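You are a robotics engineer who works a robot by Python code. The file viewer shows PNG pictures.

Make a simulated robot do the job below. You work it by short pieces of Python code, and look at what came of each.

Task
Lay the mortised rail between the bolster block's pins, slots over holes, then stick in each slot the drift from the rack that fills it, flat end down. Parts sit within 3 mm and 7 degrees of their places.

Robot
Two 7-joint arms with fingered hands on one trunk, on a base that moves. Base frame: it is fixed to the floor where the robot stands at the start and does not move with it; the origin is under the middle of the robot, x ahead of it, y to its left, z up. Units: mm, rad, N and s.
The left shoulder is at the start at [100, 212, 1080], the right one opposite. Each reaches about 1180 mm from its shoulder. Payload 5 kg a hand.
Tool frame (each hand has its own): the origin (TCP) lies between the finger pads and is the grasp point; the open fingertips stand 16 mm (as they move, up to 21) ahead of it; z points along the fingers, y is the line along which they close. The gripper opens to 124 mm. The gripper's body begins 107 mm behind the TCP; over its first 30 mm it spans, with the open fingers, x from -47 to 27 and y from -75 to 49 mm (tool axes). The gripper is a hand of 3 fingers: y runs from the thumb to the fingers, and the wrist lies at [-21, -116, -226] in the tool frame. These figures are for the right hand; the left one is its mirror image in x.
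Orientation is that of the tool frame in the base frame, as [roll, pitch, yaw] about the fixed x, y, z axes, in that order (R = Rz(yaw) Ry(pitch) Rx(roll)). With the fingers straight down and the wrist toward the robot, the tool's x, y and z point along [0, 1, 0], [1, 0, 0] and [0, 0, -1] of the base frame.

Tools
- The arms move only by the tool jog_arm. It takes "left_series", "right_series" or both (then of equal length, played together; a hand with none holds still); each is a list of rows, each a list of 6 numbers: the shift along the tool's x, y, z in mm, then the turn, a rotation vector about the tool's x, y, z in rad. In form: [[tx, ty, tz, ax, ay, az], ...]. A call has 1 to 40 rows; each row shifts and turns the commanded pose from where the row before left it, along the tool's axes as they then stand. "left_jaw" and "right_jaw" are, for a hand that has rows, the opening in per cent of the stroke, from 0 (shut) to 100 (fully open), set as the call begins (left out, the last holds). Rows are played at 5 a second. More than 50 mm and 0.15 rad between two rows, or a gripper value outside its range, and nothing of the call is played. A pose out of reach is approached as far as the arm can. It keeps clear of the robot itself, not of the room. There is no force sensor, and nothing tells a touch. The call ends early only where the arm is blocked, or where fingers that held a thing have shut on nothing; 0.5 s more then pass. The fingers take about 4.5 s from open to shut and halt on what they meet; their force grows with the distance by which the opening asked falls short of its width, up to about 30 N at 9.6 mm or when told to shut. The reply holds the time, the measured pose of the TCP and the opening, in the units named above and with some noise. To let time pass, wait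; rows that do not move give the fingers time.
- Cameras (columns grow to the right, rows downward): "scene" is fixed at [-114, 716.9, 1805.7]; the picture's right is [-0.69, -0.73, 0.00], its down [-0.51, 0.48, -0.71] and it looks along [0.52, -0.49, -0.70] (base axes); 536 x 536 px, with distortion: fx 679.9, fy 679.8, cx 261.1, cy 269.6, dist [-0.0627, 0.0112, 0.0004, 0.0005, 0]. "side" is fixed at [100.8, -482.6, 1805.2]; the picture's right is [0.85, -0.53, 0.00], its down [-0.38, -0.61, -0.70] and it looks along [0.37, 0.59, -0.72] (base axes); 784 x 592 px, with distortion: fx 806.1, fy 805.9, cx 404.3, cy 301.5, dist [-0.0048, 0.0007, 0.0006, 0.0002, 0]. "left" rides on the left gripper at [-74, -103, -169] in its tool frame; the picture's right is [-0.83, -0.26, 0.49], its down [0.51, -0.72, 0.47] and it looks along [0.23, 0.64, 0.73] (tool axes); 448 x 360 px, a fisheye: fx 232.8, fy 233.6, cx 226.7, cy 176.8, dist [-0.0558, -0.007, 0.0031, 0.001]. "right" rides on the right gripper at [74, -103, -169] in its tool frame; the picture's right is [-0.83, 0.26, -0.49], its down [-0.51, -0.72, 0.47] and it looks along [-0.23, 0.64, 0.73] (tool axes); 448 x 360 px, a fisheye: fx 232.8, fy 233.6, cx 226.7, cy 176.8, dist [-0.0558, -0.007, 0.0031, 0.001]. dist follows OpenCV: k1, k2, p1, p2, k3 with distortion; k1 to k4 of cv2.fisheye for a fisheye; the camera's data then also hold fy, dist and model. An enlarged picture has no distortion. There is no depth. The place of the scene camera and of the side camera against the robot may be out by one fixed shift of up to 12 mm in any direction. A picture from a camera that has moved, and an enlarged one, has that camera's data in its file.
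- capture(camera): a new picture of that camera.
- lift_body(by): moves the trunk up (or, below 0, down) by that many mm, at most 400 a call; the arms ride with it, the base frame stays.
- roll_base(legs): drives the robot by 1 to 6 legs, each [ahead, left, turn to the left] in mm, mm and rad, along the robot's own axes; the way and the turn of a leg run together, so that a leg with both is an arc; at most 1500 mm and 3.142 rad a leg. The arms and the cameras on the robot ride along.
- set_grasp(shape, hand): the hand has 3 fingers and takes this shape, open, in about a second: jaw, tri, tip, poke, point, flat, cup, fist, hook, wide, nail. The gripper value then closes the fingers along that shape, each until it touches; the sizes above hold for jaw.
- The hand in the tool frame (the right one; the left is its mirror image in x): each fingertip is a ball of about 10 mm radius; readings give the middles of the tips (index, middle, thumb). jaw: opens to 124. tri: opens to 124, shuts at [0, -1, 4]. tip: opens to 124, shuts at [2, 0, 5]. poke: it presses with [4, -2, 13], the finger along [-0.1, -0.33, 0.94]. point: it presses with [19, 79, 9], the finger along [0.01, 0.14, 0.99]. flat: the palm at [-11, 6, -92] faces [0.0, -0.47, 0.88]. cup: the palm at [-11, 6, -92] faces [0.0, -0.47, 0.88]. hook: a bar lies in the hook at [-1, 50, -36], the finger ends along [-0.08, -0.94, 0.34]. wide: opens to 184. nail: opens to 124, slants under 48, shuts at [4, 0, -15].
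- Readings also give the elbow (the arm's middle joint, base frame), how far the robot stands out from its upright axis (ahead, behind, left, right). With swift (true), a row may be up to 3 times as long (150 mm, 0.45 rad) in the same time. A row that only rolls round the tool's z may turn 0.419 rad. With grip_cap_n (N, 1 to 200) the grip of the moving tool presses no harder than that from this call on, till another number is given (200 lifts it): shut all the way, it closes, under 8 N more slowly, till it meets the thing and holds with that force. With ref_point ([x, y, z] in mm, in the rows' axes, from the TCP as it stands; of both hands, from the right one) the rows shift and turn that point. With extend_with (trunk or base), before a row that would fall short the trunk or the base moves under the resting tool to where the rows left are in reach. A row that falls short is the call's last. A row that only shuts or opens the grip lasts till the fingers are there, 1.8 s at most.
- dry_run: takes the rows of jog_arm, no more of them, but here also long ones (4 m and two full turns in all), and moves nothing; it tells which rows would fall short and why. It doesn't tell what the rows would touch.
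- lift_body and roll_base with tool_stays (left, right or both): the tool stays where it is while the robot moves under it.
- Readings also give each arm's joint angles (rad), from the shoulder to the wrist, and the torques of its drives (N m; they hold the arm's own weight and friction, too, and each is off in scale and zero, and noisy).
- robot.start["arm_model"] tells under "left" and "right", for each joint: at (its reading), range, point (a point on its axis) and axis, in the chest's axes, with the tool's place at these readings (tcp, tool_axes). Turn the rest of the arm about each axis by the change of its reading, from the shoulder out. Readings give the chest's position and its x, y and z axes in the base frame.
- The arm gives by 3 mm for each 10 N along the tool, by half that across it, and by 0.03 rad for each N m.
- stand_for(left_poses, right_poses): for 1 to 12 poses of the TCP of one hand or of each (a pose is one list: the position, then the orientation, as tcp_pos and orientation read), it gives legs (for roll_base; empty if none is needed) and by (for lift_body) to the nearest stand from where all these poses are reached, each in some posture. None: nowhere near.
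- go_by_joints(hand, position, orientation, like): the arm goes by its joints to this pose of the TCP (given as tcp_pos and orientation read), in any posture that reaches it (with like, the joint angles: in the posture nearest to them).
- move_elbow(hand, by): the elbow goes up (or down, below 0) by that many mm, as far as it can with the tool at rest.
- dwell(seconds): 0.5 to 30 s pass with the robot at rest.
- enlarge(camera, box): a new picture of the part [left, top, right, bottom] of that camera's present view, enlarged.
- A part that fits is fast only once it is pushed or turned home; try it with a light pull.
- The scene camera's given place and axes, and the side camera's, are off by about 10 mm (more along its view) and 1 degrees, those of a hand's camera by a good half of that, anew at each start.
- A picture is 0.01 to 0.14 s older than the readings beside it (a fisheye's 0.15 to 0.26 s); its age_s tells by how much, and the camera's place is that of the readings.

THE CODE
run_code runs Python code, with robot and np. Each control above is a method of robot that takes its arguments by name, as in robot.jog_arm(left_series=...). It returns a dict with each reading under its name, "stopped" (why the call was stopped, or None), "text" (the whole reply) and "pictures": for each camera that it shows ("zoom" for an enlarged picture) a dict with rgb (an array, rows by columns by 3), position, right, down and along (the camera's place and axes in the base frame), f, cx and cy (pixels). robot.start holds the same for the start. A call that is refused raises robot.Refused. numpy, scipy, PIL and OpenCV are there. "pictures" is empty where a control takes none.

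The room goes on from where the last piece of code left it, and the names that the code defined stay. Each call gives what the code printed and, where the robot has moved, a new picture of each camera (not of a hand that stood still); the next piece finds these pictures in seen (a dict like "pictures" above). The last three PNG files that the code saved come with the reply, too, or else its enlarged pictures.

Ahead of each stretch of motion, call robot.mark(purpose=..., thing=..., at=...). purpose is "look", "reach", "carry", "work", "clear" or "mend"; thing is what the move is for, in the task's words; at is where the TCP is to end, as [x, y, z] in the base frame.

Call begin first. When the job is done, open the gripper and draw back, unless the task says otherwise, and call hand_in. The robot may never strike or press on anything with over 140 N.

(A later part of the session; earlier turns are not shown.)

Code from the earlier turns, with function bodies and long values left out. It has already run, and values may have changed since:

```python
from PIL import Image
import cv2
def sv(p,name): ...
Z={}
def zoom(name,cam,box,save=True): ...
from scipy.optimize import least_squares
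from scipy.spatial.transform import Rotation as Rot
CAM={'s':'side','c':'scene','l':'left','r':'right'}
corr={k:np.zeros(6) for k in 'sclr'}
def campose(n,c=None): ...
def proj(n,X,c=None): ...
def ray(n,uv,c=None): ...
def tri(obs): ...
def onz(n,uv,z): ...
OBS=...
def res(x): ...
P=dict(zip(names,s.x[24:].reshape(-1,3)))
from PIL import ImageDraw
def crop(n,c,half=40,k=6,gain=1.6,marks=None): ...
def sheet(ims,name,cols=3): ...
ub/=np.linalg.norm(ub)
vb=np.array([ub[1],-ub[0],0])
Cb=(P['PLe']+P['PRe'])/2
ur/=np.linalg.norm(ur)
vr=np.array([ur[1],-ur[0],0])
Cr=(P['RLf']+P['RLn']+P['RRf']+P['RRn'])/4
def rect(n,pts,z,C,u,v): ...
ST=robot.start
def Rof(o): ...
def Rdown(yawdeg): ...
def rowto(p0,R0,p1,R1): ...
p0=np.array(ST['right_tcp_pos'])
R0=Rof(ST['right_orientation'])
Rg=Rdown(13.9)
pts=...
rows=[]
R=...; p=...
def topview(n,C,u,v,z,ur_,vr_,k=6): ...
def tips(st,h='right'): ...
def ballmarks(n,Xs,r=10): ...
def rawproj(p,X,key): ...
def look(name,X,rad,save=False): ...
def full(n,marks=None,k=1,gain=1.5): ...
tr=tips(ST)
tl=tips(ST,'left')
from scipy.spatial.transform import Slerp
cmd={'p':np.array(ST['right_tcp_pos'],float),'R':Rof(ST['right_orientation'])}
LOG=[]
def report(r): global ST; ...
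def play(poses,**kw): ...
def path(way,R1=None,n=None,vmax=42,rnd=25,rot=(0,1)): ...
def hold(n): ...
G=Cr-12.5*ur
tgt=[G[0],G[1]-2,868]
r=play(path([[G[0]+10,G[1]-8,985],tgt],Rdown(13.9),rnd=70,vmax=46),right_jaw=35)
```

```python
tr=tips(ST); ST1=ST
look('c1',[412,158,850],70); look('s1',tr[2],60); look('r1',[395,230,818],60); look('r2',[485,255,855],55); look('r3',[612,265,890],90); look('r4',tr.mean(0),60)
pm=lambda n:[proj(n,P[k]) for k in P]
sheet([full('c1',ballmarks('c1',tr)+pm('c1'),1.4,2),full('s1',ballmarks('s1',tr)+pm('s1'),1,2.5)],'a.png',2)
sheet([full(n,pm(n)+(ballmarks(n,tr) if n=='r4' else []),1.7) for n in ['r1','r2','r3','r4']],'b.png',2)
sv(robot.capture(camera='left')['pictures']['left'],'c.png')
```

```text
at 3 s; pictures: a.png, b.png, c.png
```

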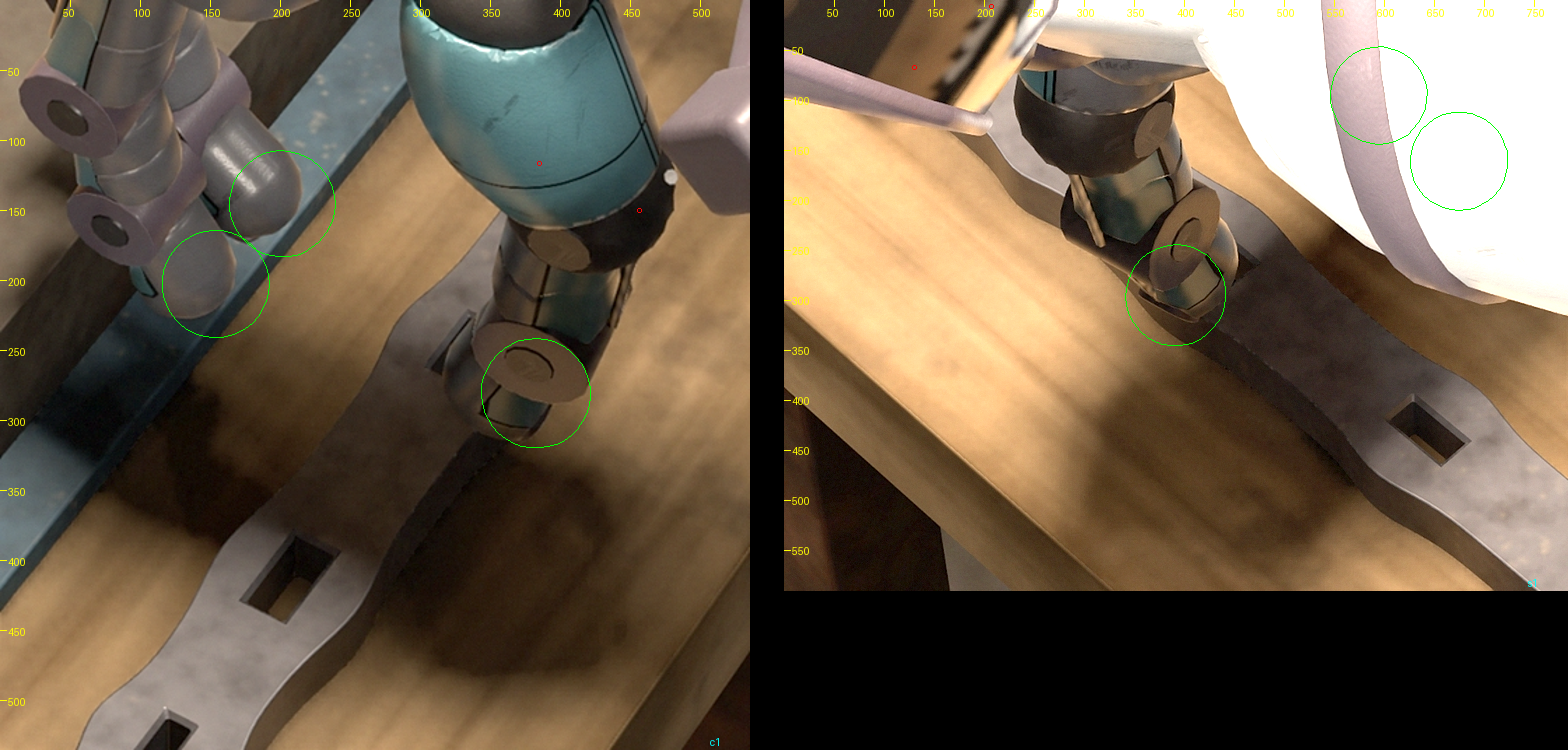

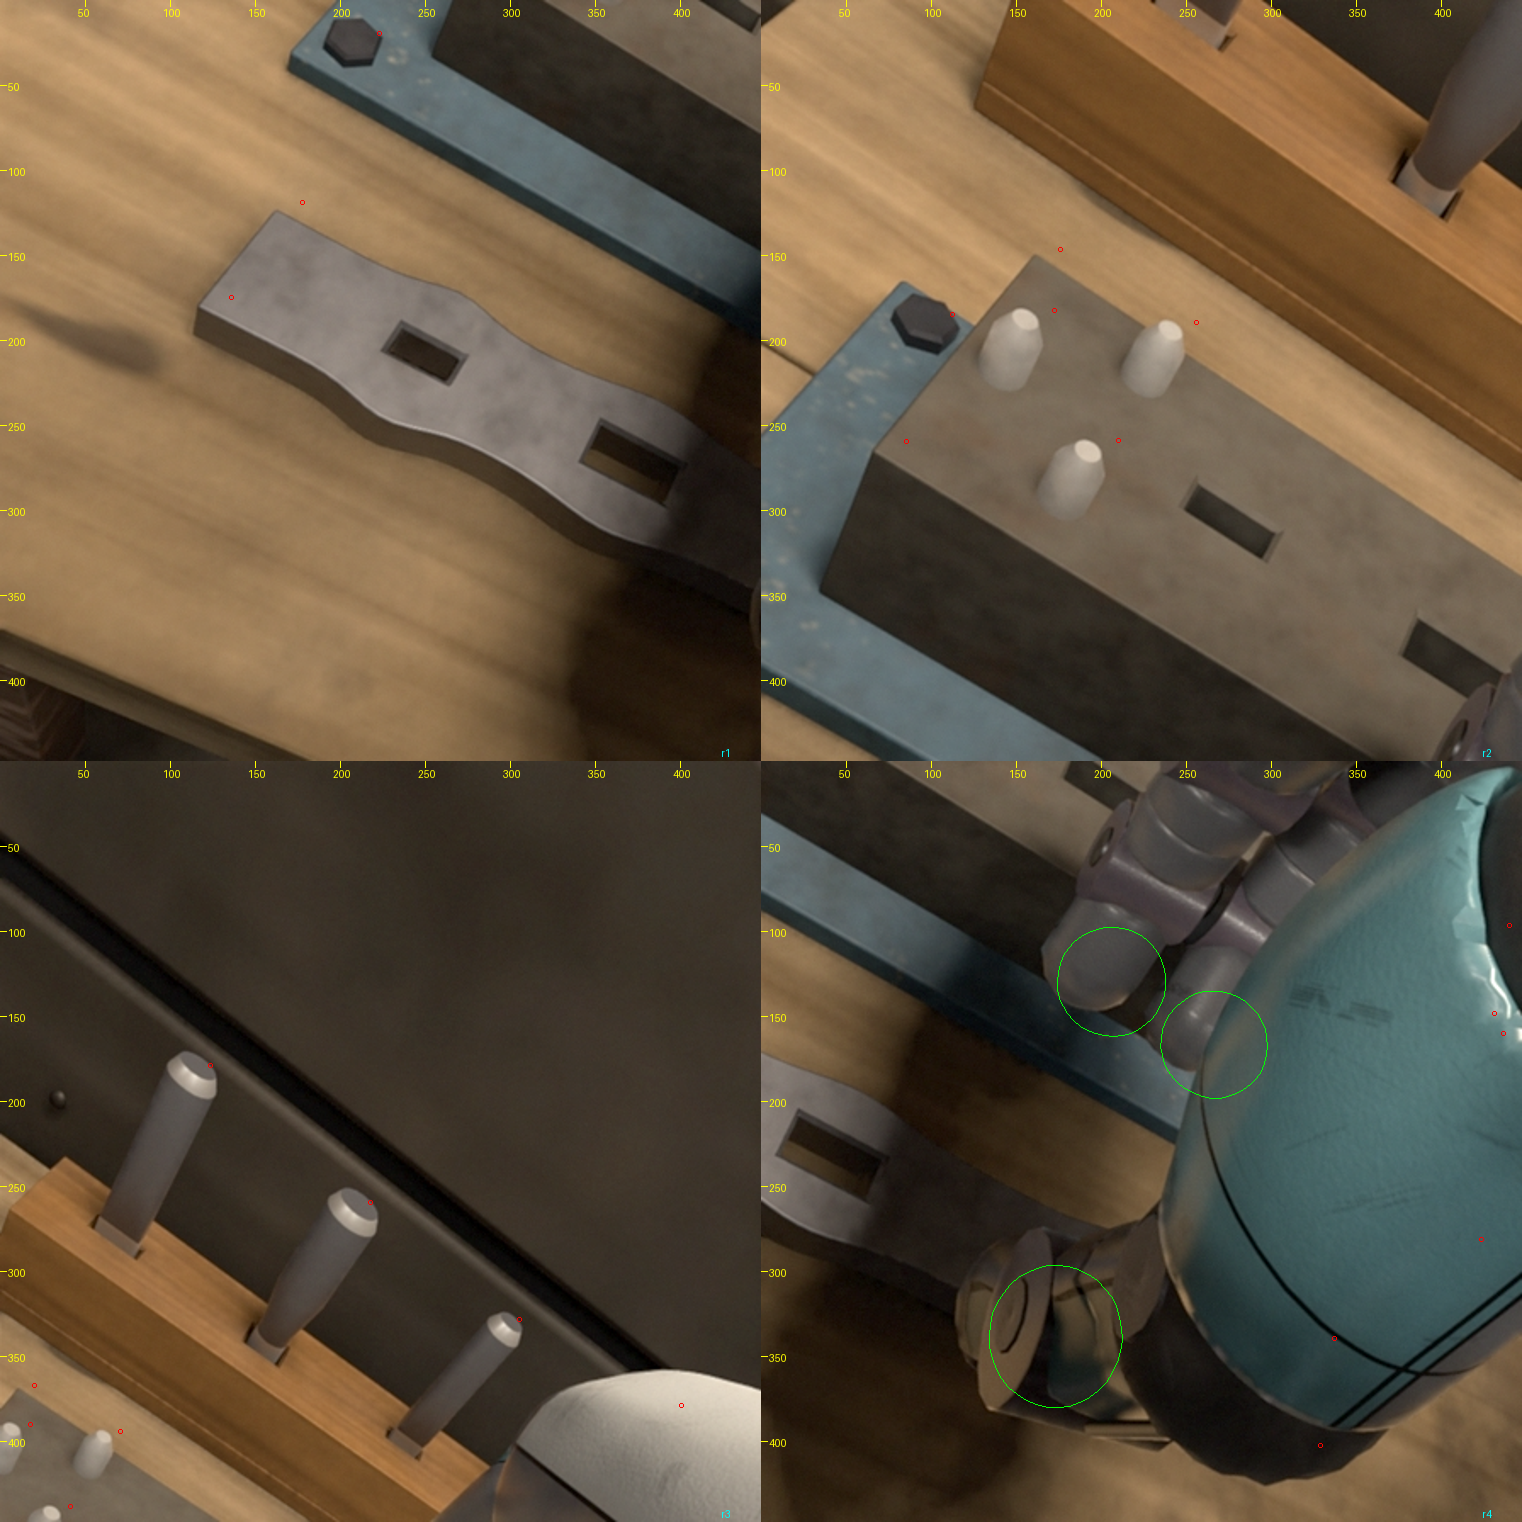

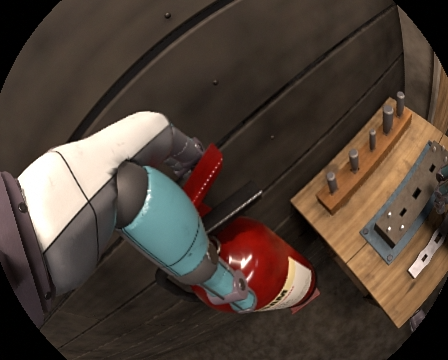

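```python
def dp(x,y,k,ox=0,oy=0): return ((x-ox+.5)/k-.5,(y-oy+.5)/k-.5)
add={'RLf':('r1',dp(275.5,210.5,1.7)),'RLn':('r1',dp(197.5,306,1.7)),'hLn':('r1',dp(354,37,1.7)),
'PLe':('r2',dp(1024.5,319.5,1.7,761)),'PLf':('r2',dp(1170,331,1.7,761)),'PLn':('r2',dp(1087.5,451,1.7,761)),'BLf':('r2',dp(1034,255,1.7,761)),'BLn':('r2',dp(873,451,1.7,761)),'hLf':('r2',dp(926,317,1.7,761)),
'D1':('r3',dp(196,1065,1.7,0,761)),'D2':('r3',dp(357,1203.5,1.7,0,761)),'D3':('r3',dp(508.5,1323,1.7,0,761))}
for k,o in add.items(): OBS[k].append(o)
ST0=robot.start
GRP={n:'l0' for n in ['lA','lB','lT']}; GRP.update({n:'r0' for n in ['rA','rB','rC','rT']}); GRP.update({n:'r1' for n in ['r1','r2','r3','r4']})
t0=tips(ST0);t1=tips(ST1);tl=tips(ST0,'left')
TIP=[('cH',t0[0],(82,268)),('cH',t0[1],(141,241)),('cH',t0[2],(436,450)),('c1',t1[0],(128.6,188.6)),('c1',t1[1],(176.4,130.7)),('c1',t1[2],(355,275.7)),('sT',t0[2],(375,272)),('s1',t1[2],(404,270)),
('rT',t0[2],(215,170)),('r4',t1[0],(196.5,114.7)),('r4',t1[2],(154,323)),('lT',tl[2],(202,163)),('sH',tl[2],(159,490)),('sH',tl[0],(630,341))]
DOT=[('cH',ST0,'right',(326.5,38.5)),('c1',ST1,'right',dp(670.5,176.5,1.4))]
def bundle(verbose=True):
    global P,PC
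    names=list(OBS); gs=sorted(set(GRP.values())); ng=len(gs)
    def un(x):
        return {k:x[6*i:6*i+6] for i,k in enumerate('sclr')},{g:x[24+6*i:30+6*i] for i,g in enumerate(gs)},x[24+6*ng:27+6*ng],dict(zip(names,x[27+6*ng:].reshape(-1,3)))
    def res(x):
        cs,gc,dot,P=un(x); C=lambda n: cs[n[0]]+(gc[GRP[n]] if n in GRP else 0)
        r=[]
        for k in names:
            for n,uv in OBS[k]: r+=list((proj(n,P[k],C(n))-uv)/0.7)
        for n,X,uv in TIP: r+=list((proj(n,X,C(n))-uv)*np.linalg.norm(X-Z[n]['position'])/Z[n]['f']/1.8)
        for n,st,h,uv in DOT: r+=list((proj(n,np.array(st[h+'_tcp_pos'])+Rof(st[h+'_orientation'])@dot,C(n))-uv)/2)
        r+=list((dot-[74,-103,-169])/30)
        for k in 'sc': r+=list(cs[k][:3]/np.array([8,8,11]))+list(cs[k][3:]/0.011)
        for k in 'lr': r+=list(cs[k][:3]/3.5)+list(cs[k][3:]/0.007)
        for g in gs: r+=list(gc[g][:3]/0.4)+list(gc[g][3:]/0.0012)
        for grp in (['PLe','PLf','PLn','PRe','PRf','PRn'],['BLf','BLn','BRf','BRn'],['RRf','RRn','RLf','RLn'],['hLf','hLn','hRf','hRn']):
            z=np.array([P[g][2] for g in grp]); r+=list((z-z.mean())/0.15)
        return np.array(r)
    x0=np.r_[np.concatenate([corr[k] for k in 'sclr']),np.zeros(6*ng),[74,-103,-169],np.concatenate([P[k] if k in P else tri(OBS[k])[0] for k in names])]
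    s=least_squares(res,x0,x_scale='jac'); cs,gc,dot,Pn=un(s.x); sd=np.sqrt(np.diag(np.linalg.inv(s.jac.T@s.jac)))
    print('cost',s.cost,len(s.fun)-len(x0),'dot',dot,'sd',sd[27+6*ng:30+6*ng])
    for k in 'sclr': corr[k]=cs[k].copy(); print(k,cs[k][:3],np.degrees(cs[k][3:]))
    for g in gs: print(g,gc[g][:3],np.degrees(gc[g][3:]))
    if verbose:
        for k in names: print(k,Pn[k],Pn[k]-P.get(k,Pn[k]))
        for n,X,uv in TIP: print(n,(proj(n,X)-uv)*np.linalg.norm(X-Z[n]['position'])/Z[n]['f'])
    P=Pn; PC=gc
bundle()
for n in ['r1','r2','r3','r4']: print(Z[n]['position'],Z[n]['along']*1000)
```

```text
cost 52.90558887320559 155 dot [  79.56 -100.6  -175.78] sd [0.67 0.56 0.97]
s [-12.08  -3.87 -10.54] [-0.57 -0.07  0.33]
c [  0.32   1.57 -20.62] [-0.56  0.09  0.45]
l [ 2.4  -2.48 -1.82] [-0.11  0.01 -0.  ]
r [3.8  2.74 1.39] [-0.11  0.11 -0.31]
l0 [ 0.03 -0.03 -0.02] [-0.  0. -0.]
r0 [ 0.01 -0.21  0.04] [ 0.03 -0.02  0.02]
r1 [ 0.04  0.25 -0.02] [-0.04  0.02 -0.03]
PLe [475.39 274.09 858.43] [-2.6  -3.07 -3.68]
PLf [495.67 260.   858.41] [-2.42 -3.31 -3.67]
PLn [463.74 252.24 858.46] [-2.78 -3.25 -3.64]
PRf [536.29  93.38 858.41] [-2.46 -5.16 -3.64]
PRn [504.41  85.59 858.48] [-2.79 -5.14 -3.61]
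PRe [524.81  71.61 858.41] [-2.62 -5.36 -3.63]
BLf [500.46 287.59 846.05] [-2.32 -3.   -3.77]
BLn [446.67 274.37 846.08] [-2.93 -2.93 -3.74]
BRf [553.51  71.11 846.1 ] [-2.39 -5.47 -3.73]
BRn [499.58  57.98 846.13] [-2.96 -5.44 -3.71]
D1 [597.85 319.95 897.23] [-1.08 -2.83 -3.53]
D2 [611.98 261.77 894.37] [-1.1  -3.49 -3.57]
D3 [626.3  203.72 894.16] [-1.12 -4.21 -3.56]
D4 [640.25 145.63 904.25] [-1.13 -4.87 -3.38]
D5 [654.49  87.36 900.28] [-1.17 -5.54 -3.39]
RRf [441.01  72.52 814.65] [-3.71 -5.18 -3.68]
RRn [418.51  67.14 814.71] [-3.96 -5.17 -3.65]
RLf [393.73 265.69 814.71] [-3.64 -2.83 -3.65]
RLn [371.29 259.91 814.73] [-4.09 -2.5  -3.55]
hLf [505.03 303.29 812.09] [-2.53 -2.66 -3.75]
hLn [435.39 286.13 812.15] [-3.29 -2.51 -3.69]
hRf [564.7   59.12 812.05] [-2.54 -5.8  -3.77]
hRn [494.93  42.17 812.06] [-3.23 -5.66 -3.79]
cH [1.23 0.97]
cH [1.1 0.6]
cH [ 0.83 -0.79]
c1 [1.47 1.84]
c1 [1.32 2.13]
c1 [ 1.55 -0.8 ]
sT [ 1.67 -0.24]
s1 [-1.17 -1.43]
rT [ 2.93 -4.76]
r4 [-1.11  1.1 ]
r4 [0.81 0.25]
lT [-0.11 -0.43]
sH [-0.89 -1.54]
sH [-0.44  0.24]
[ 296.5  205.3 1036. ] [ 677.3  -70.9 -732.3]
[ 296.5  205.3 1036. ] [ 677.3  -70.9 -732.3]
[ 296.5  205.3 1036. ] [ 677.3  -70.9 -732.3]
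[ 296.5  205.3 1036. ] [ 677.3  -70.9 -732.3]
at 3 s; pictures: none, as the robot has not moved
```

```python
def geom():
    global ub,vb,Cb,ur,vr,Cr,ZT,YB
    ub=P['PLe']-P['PRe']+P['BLf']-P['BRf']+P['BLn']-P['BRn']; ub[2]=0; ub/=np.linalg.norm(ub); vb=np.array([ub[1],-ub[0],0])
    Cb=np.mean([P[k] for k in ['PLe','PLf','PLn','PRe','PRf','PRn']],0); YB=np.degrees(np.arctan2(vb[1],vb[0])); print('block yaw',YB,Cb,np.linalg.norm(P['PLe']-P['PRe']),np.linalg.norm(P['PLf']-P['PLn']))
    ur=(P['RLf']+P['RLn']-P['RRf']-P['RRn'])/2; print('rail len',np.linalg.norm(ur),np.linalg.norm(P['RRf']-P['RRn'])); ur[2]=0; ur/=np.linalg.norm(ur); vr=np.array([ur[1],-ur[0],0]); Cr=(P['RLf']+P['RLn']+P['RRf']+P['RRn'])/4
    print('rail yaw',np.degrees(np.arctan2(vr[1],vr[0])),Cr)
    ZT=tri([('sE',(609,563)),('cE',(470,82))])[0][2]; print('table',ZT)
geom()
G=Cr-12.5*ur+1.0*vr
tgt=[G[0],G[1],ZT+16.5]
robot.mark(purpose='reach',thing='mortised rail',at=[float(a) for a in tgt])
r=play(path([[G[0],G[1],840],tgt],Rdown(13.75),n=6))
tr=tips(ST); ST2=ST
look('c2',G,65); look('s2',tr[2],60); look('r5',[392,225,815],55); look('r6',tr.mean(0),50); look('l2',G,60)
sheet([full('c2',ballmarks('c2',tr)+pm('c2'),1.4,2),full('s2',ballmarks('s2',tr)+pm('s2'),1,2.5)],'a.png',2)
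sheet([full(n,pm(n)+ballmarks(n,tr),1.5,2) for n in ['r5','r6','l2']],'b.png',2)
```

```text
block yaw 13.743258547521535 [500.05 172.82 858.43] 208.41791632687892 32.85720437826322
rail len 198.67304741889058 23.126942791185634
rail yaw 13.757606771939965 [406.14 166.32 814.7 ]
table 801.5895302866301
t 4.8 stopped None pos [408.2, 156.0, 820.3] cmd [410.08 154.41 818.09] ori [3.134, -0.002, 1.81] dR [ 0.21 -0.4  -0.05]
 gap 43.4 [[8.3, 31.0, 5.0], [-14.2, 28.9, 4.7], [0.3, -33.4, 3.0]] tq [31.23, 3.29, 13.67, -2.16, -1.2, -1.05, 0.23]
 q [2.363, 0.099, -1.768, 2.459, 0.974, -1.689, 2.143] elbow [574.8, -224.9, 1146.6] chest [83.3, 0.2, 1092.5] L [520.2, 456.4, 1060.0] [-0.9, 2.2, 0.001]
at 5 s; pictures: scene, right, side, a.png, b.png
```

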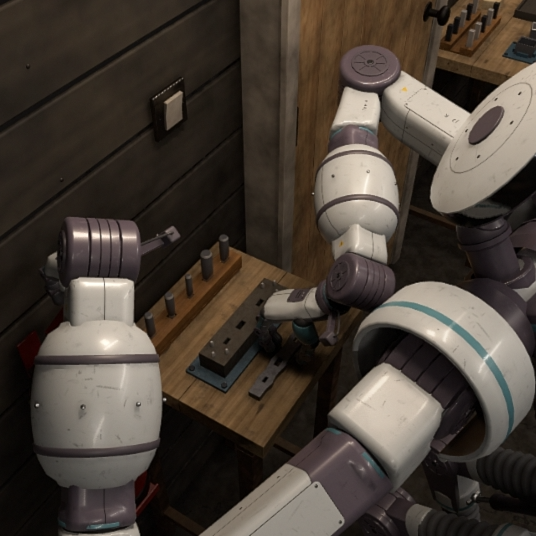

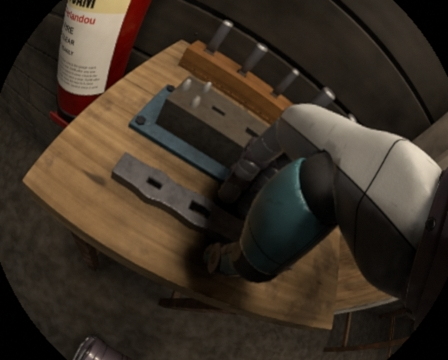

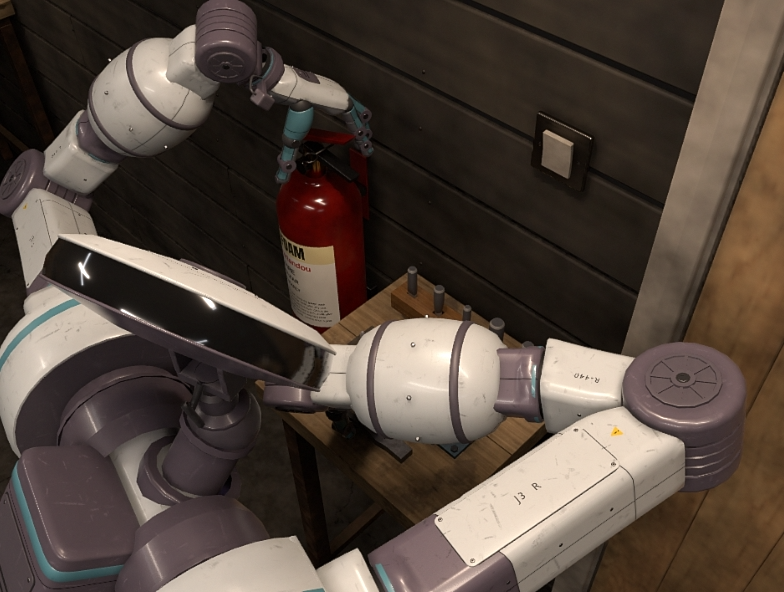

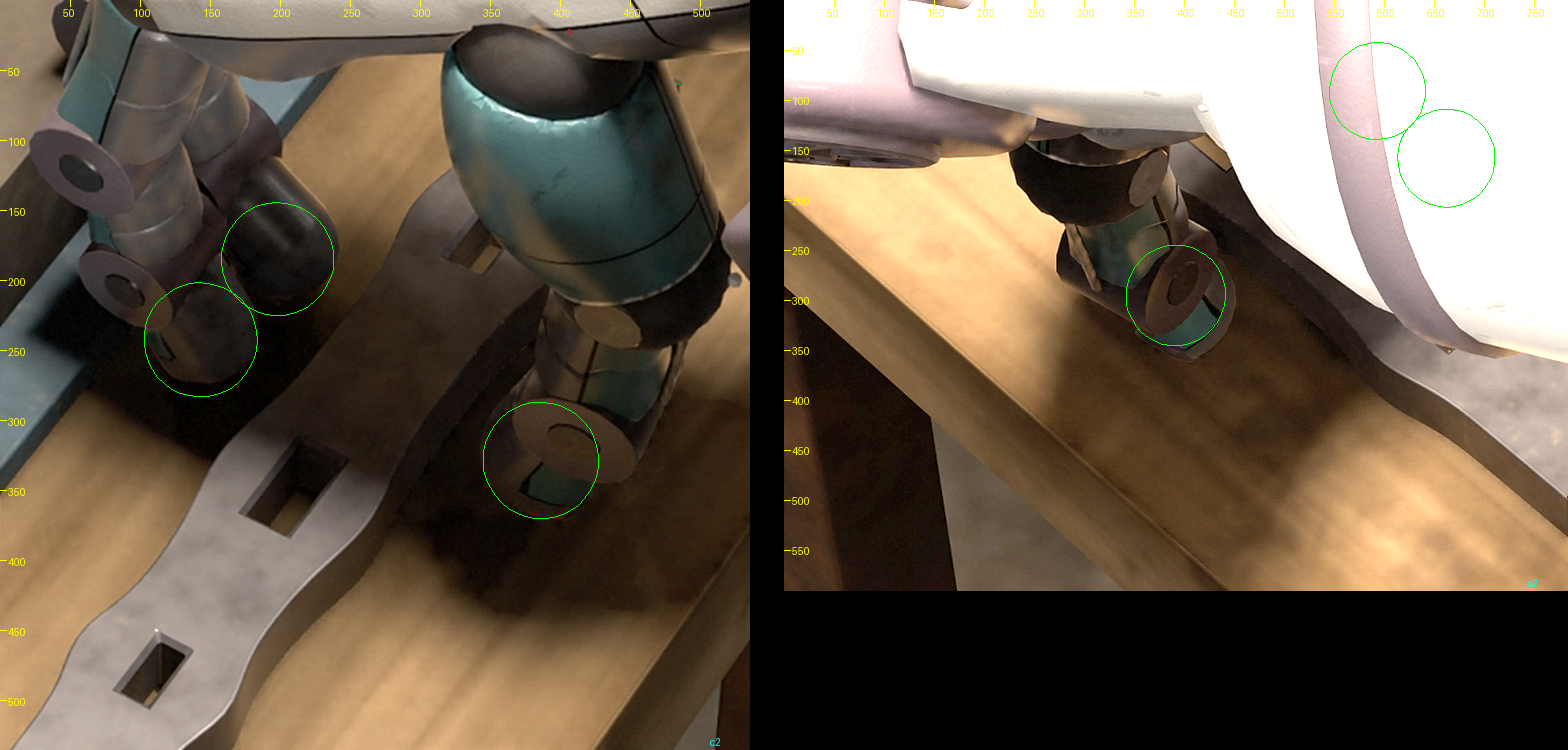

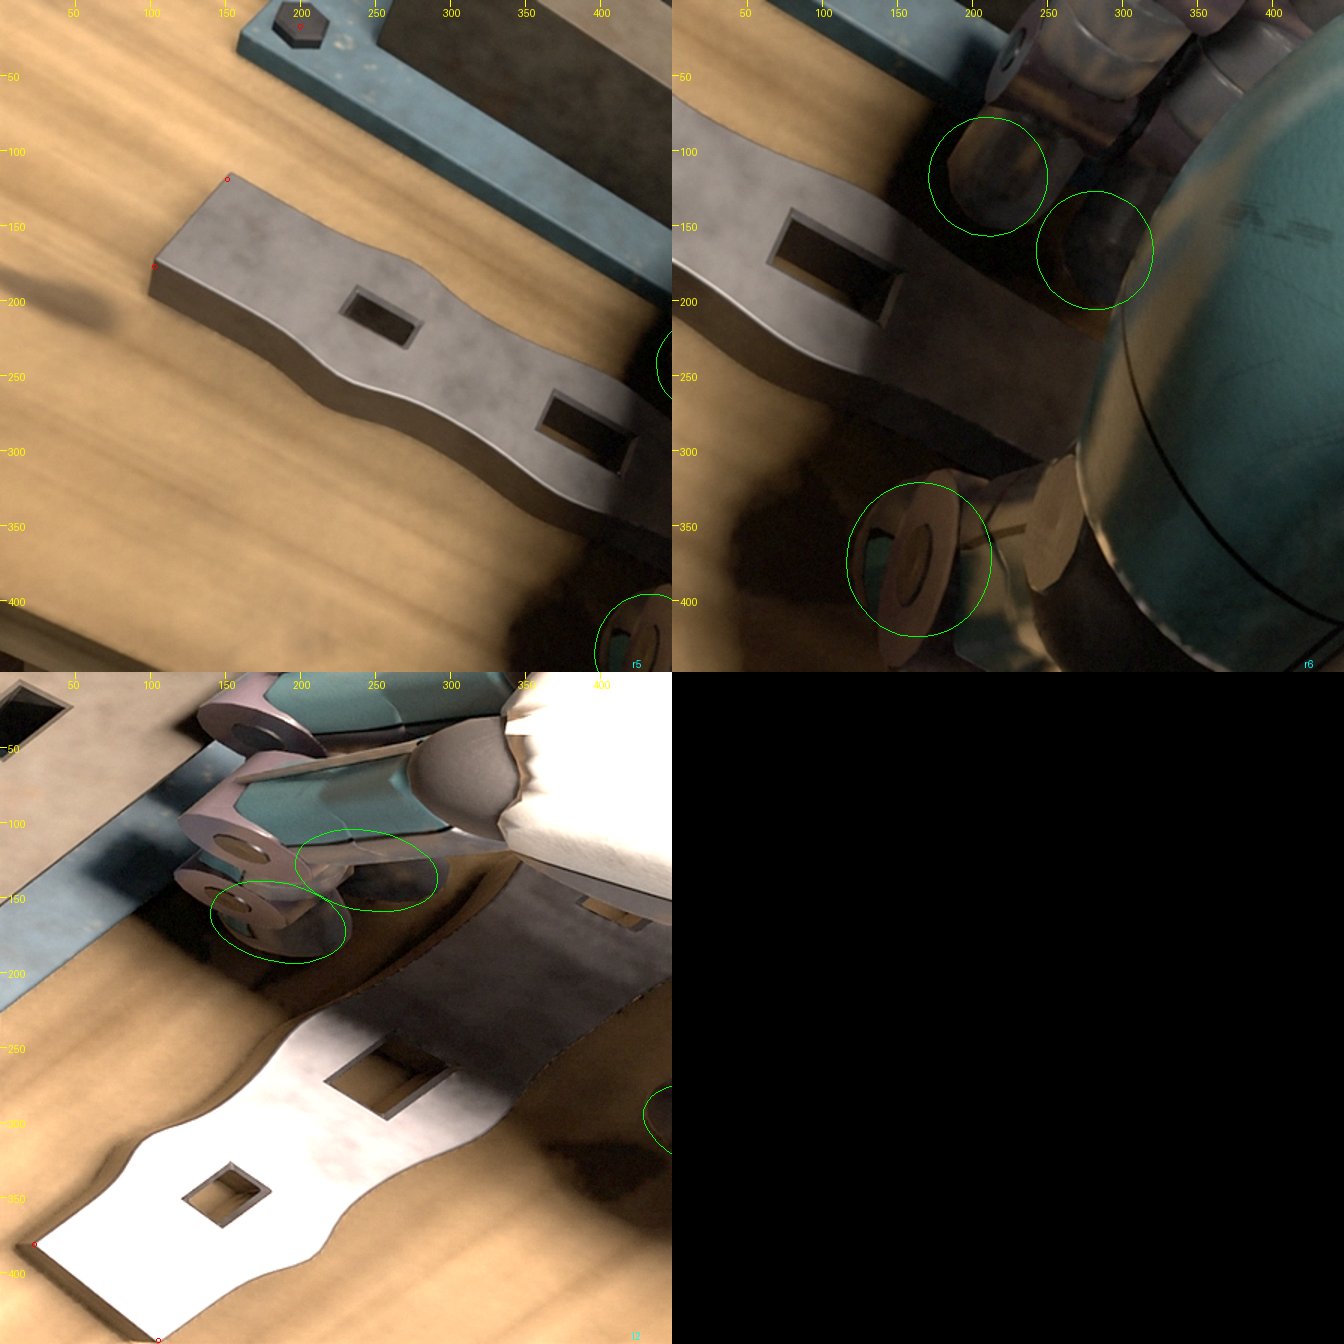

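```python
r=play(hold(2),right_jaw=22)
tr=tips(ST); ST3=ST
look('c3',G+[10,0,10],65); look('r7',[392,225,815],55); look('r8',tr.mean(0),50); look('l3',G+[20,0,10],60)
sheet([full('c3',ballmarks('c3',tr)+pm('c3'),1.3,2.5)]+[full(n,pm(n)+ballmarks(n,tr),1.5,2) for n in ['r7','r8','l3']],'b.png',2)
```

```text
t 6.5 stopped None pos [409.6, 156.0, 819.4] cmd [410.08 154.41 818.09] ori [-3.139, -0.001, 1.812] dR [0.02 0.16 0.07]
 gap 24.8 [[7.5, 20.4, 4.2], [-15.5, 20.7, 3.7], [-0.1, -20.9, 3.2]] tq [31.9, 3.25, 15.31, -0.9, -0.88, -0.74, 0.17]
 q [2.36, 0.105, -1.766, 2.454, 0.979, -1.681, 2.135] elbow [577.0, -228.6, 1144.6] chest [83.8, 0.2, 1092.7] L [520.5, 457.1, 1060.3] [-0.8, 2.2, 0.001]
at 6 s; pictures: scene, right, side, b.png
```

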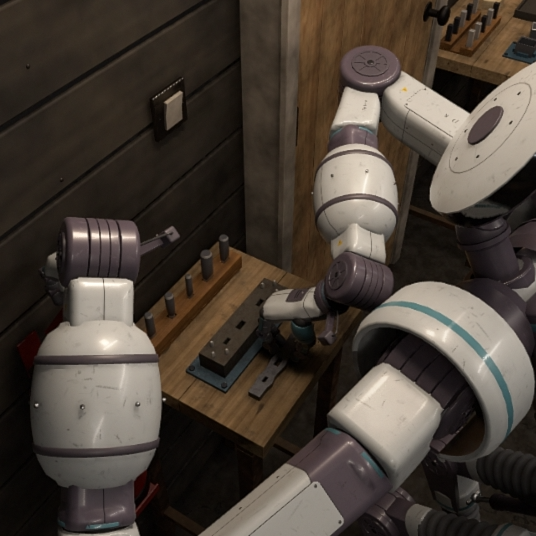

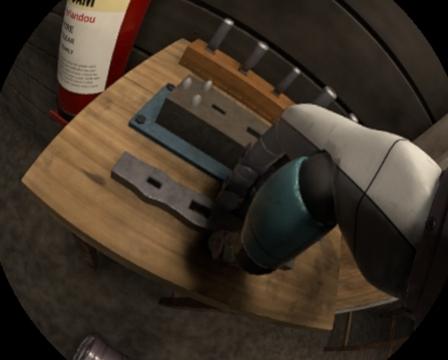

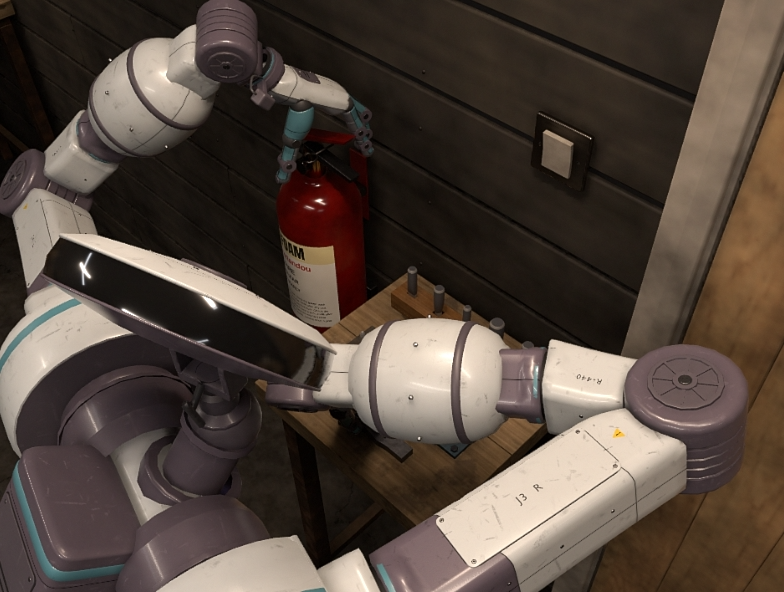

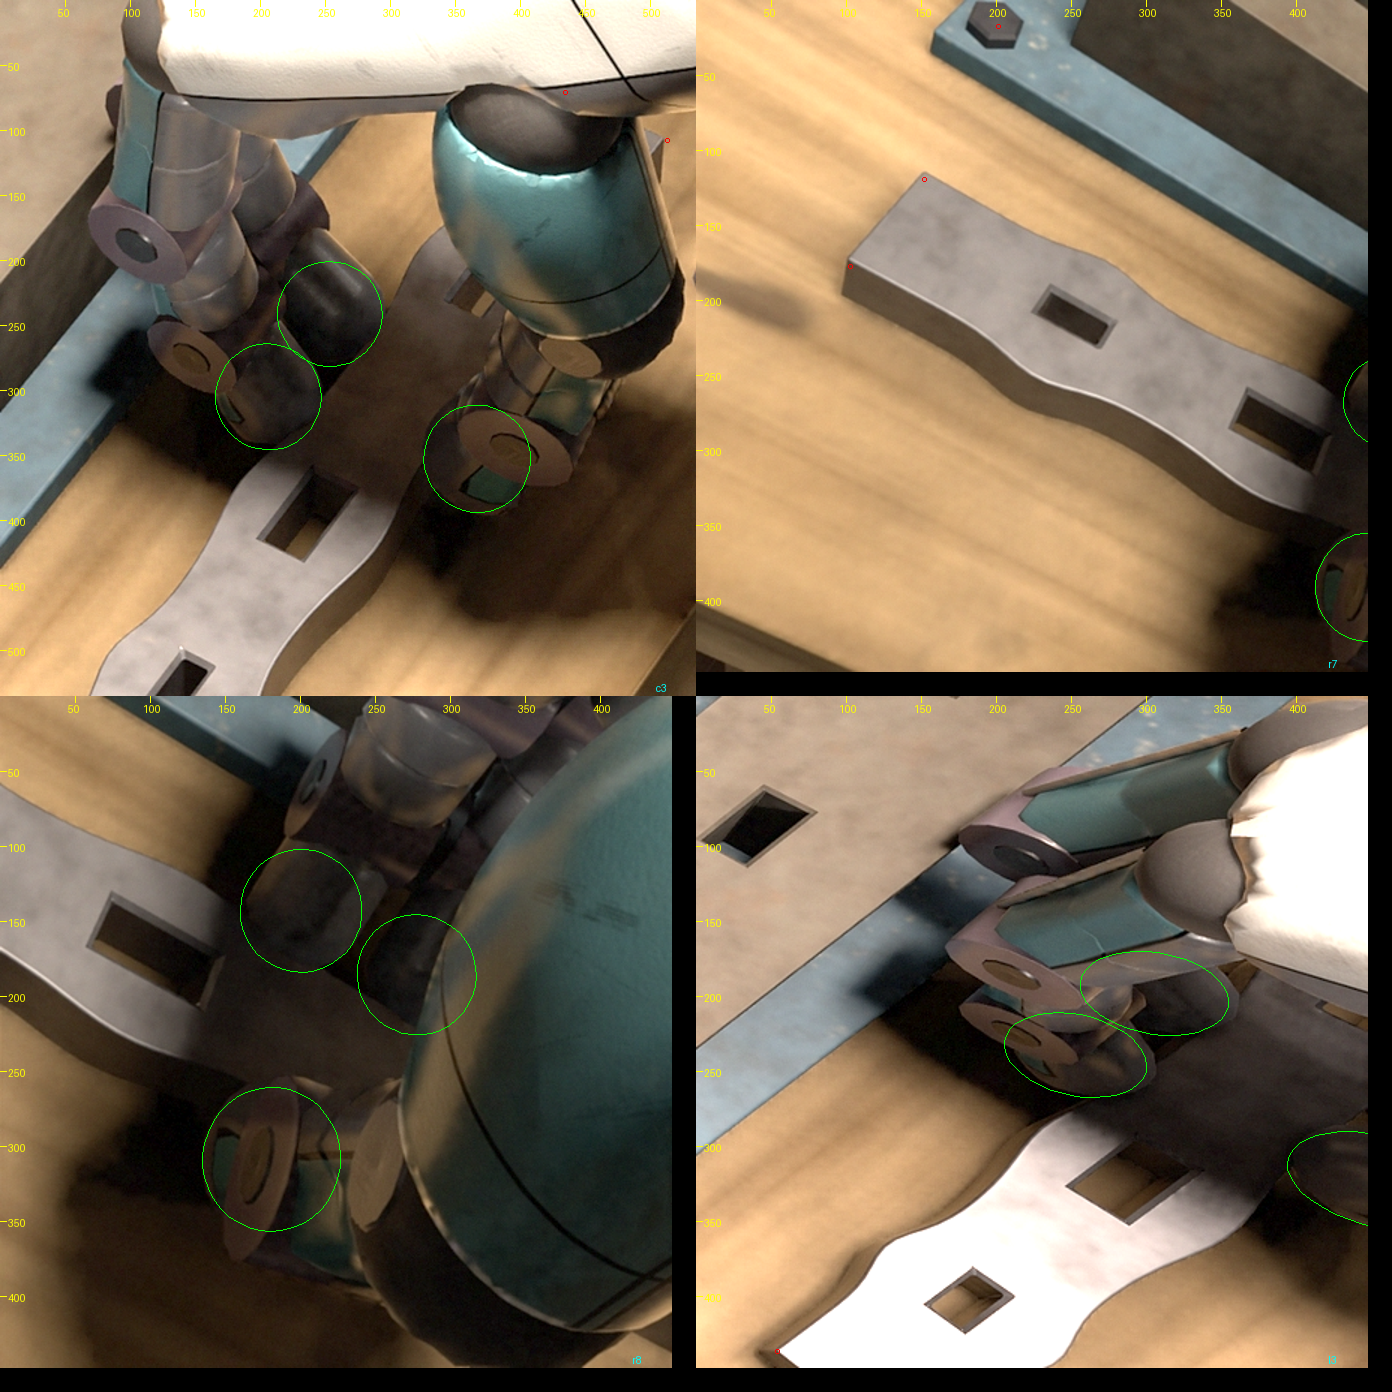

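```python
def totool(X,st=None):
    st=st or ST; return Rof(st['right_orientation']).T@(np.array(X)-st['right_tcp_pos'])
def blk(X): d=np.array(X)-Cb; return np.array([d@ub,d@vb,X[2]])
X,e=tri([('c3',dp(136,244,1.3)),('l3',dp(1012,973,1.5,696,696))]); print('index knuckle',X,e,totool(X),blk(X))
X2,e=tri([('c3',dp(192,357,1.3)),('l3',dp(1016,1027,1.5,696,696)),('r8',dp(320,778,1.5,0,696))]); print('index dip',X2,e,totool(X2),blk(X2))
o,d=ray('l3',dp(1020,857,1.5,696,696))
for z in [850,855,860,865,870]:
    Y=o+d*(z-o[2])/d[2]; print(totool(Y),blk(Y))
print('block edge',blk(P['BLn']),blk(P['BRn']))
look('c4',X-15*ub,50); look('l4',X-15*ub,40); look('r9',X-15*ub,50)
sheet([full(n,None,1.2,2) for n in ['c4','l4','r9']],'b.png',3)
print(robot.dry_run(right_series=[[0,0,5,0,0,0]])['text'])
print(ST['text'])
```

```text
index knuckle [444.25 186.39 861.74] [0.24367421735415504, 0.24367421735412187] [ 21.28  40.8  -42.43] [ 26.44 -50.98 861.74]
index dip [435.62 180.9  832.68] [0.9932887038960239, 0.7343894597676212, 0.5093702065118951] [ 17.98  31.18 -13.34] [ 23.16 -60.67 832.68]
[-11.91  54.82 -30.75] [ -6.71 -36.94 850.  ]
[ -8.92  54.92 -35.75] [ -3.73 -36.84 855.  ]
[ -5.94  55.02 -40.75] [ -0.75 -36.73 860.  ]
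[ -2.95  55.12 -45.75] [  2.23 -36.62 865.  ]
[  0.04  55.22 -50.74] [  5.21 -36.51 870.  ]
block edge [111.33 -27.73 846.08] [-111.44  -27.74  846.13]
every row is in reach
right fingertips at the last pose, as now bent (base frame): [[427.0, 168.0, 809.0], [433.0, 146.0, 809.0], [389.0, 150.0, 810.0]]
time: 6.5
left_tcp_pos: [520.5, 457.1, 1060.3]
left_orientation: [-3.141, 0.001, 1.571]
left_finger_gap: 123.3
left_shape: jaw
left_fingertips: [[-9.4, 70.8, 3.6], [16.2, 70.7, 4.6], [0.2, -72.0, 1.3]]
left_joint angles: [0.684, 1.36, 0.653, 2.272, 1.464, -1.716, 0.569]
left_joint torques: [15.1, 31.45, 13.41, -2.62, -0.78, 0.81, 0.03]
left_elbow: [131.4, 686.9, 1004.9]
right_tcp_pos: [409.6, 156.0, 819.4]
right_orientation: [-3.139, -0.001, 1.812]
right_finger_gap: 24.8
right_shape: jaw
right_fingertips: [[7.5, 20.4, 4.2], [-15.5, 20.7, 3.7], [-0.1, -20.9, 3.2]]
right_joint angles: [2.36, 0.105, -1.766, 2.454, 0.979, -1.681, 2.135]
right_joint torques: [31.9, 3.25, 15.31, -0.9, -0.88, -0.74, 0.17]
right_elbow: [577.0, -228.6, 1144.6]
right joints allow a turn about the tool's z of: [0.873, -1.396]
trunk travel left (down, up): [-268.0, 295.0]
robot x, y, heading: [-0.8, 2.2, 0.001]
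stands out: [662.0, 298.0, 771.0, 317.0]
chest position: [83.8, 0.2, 1092.7]
chest axes: [[0.8047, 0.0, -0.5937], [0.0, 1.0, 0.0], [0.5937, 0.0, 0.8047]]
at 6 s; pictures: scene, side, b.png
```

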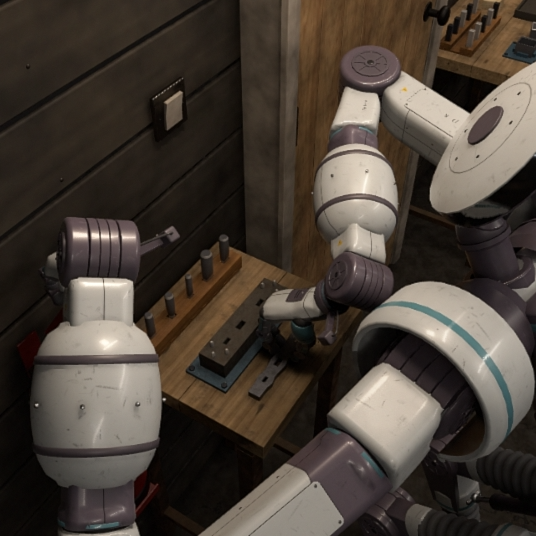

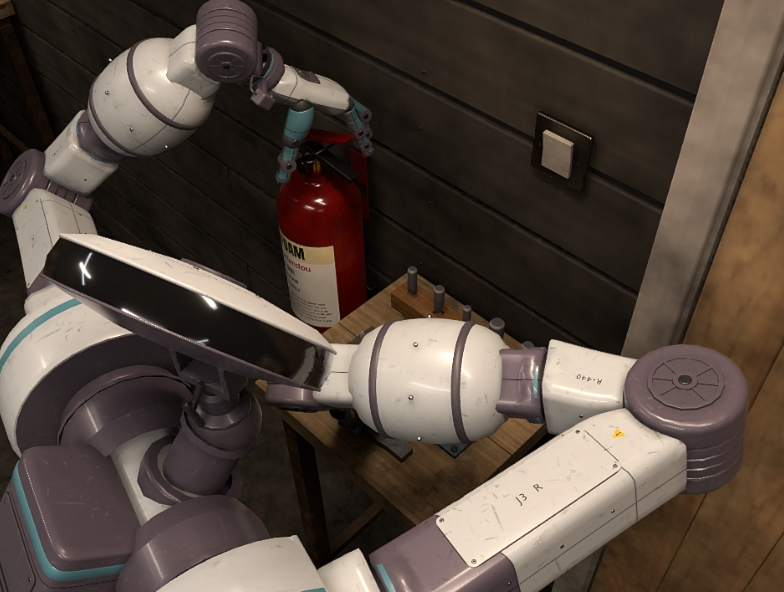

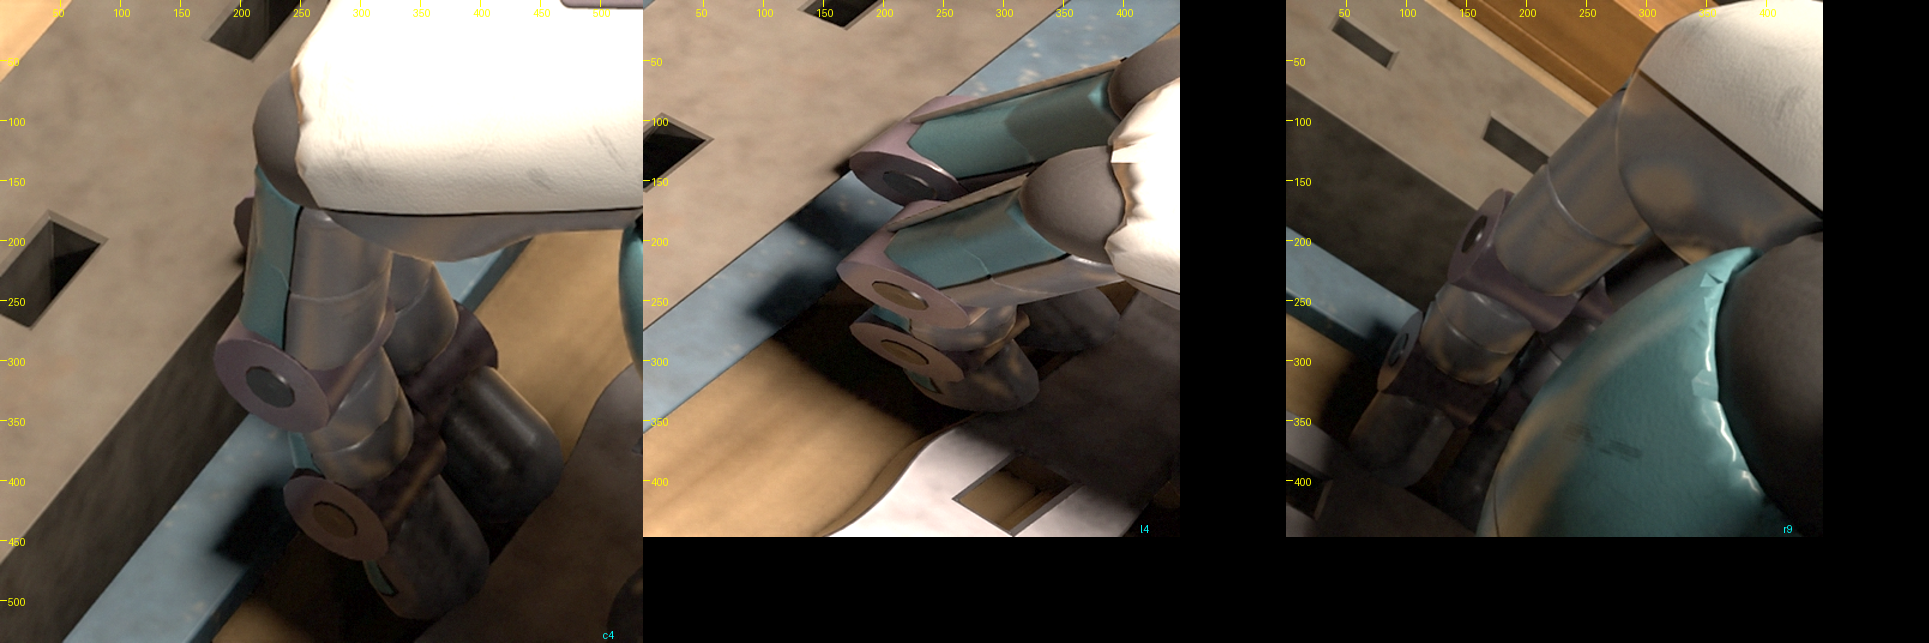

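```python
for n,st,uv in [('l2',ST2,dp(257,739,1.5,0,672)),('l3',ST3,dp(1020,857,1.5,696,696))]:
    o,d=ray(n,uv)
    for z in [852,856,860]:
        Y=o+d*(z-o[2])/d[2]; b=blk(Y); print(n,totool(Y,st),b,np.hypot(b[1]+27.7,b[2]-846.3))
def rl(X): d=np.array(X)-Cr; return np.array([d@ur,d@vr,X[2]])
print([rl(t) for t in tips(ST3)])
OBS['RLf']+= [('r5',dp(230.5,172,1.5)),('r7',dp(923.5,171,1.5,696))]
OBS['RLn']+= [('r5',dp(154,260,1.5)),('r7',dp(847,259,1.5,696))]
OBS['hLn']+= [('r5',dp(302.5,20.5,1.5)),('r7',dp(996,20,1.5,696))]
GRP.update({'r5':'r2','r6':'r2','r7':'r3','r8':'r3','r10':'r3','r11':'r3'})
DOT.append(('c2',ST2,'right',dp(734.5,280.5,1.4)))
look('r10',[482,258,852],45); look('r11',[612,265,890],80)
sheet([full(n,pm(n),1.7) for n in ['r10','r11']],'b.png',2)
```

```text
l2 [-11.45  60.5  -31.26] [ -6.07 -32.96 852.  ] 7.757484359719867
l2 [ -9.05  60.56 -35.26] [ -3.68 -32.93 856.  ] 11.019886217470498
l2 [ -6.65  60.62 -39.25] [ -1.28 -32.9  860.  ] 14.652621937721683
l3 [-10.71  54.86 -32.75] [ -5.52 -36.9  852.  ] 10.822775611342724
l3 [ -8.33  54.94 -36.75] [ -3.14 -36.81 856.  ] 13.309649541446971
l3 [ -5.94  55.02 -40.75] [ -0.75 -36.73 860.  ] 16.406585995473282
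[array([ -3.32,  21.29, 815.15]), array([-26.32,  21.62, 815.63]), array([-10.96, -20.  , 816.25])]
at 6 s; pictures: b.png
```

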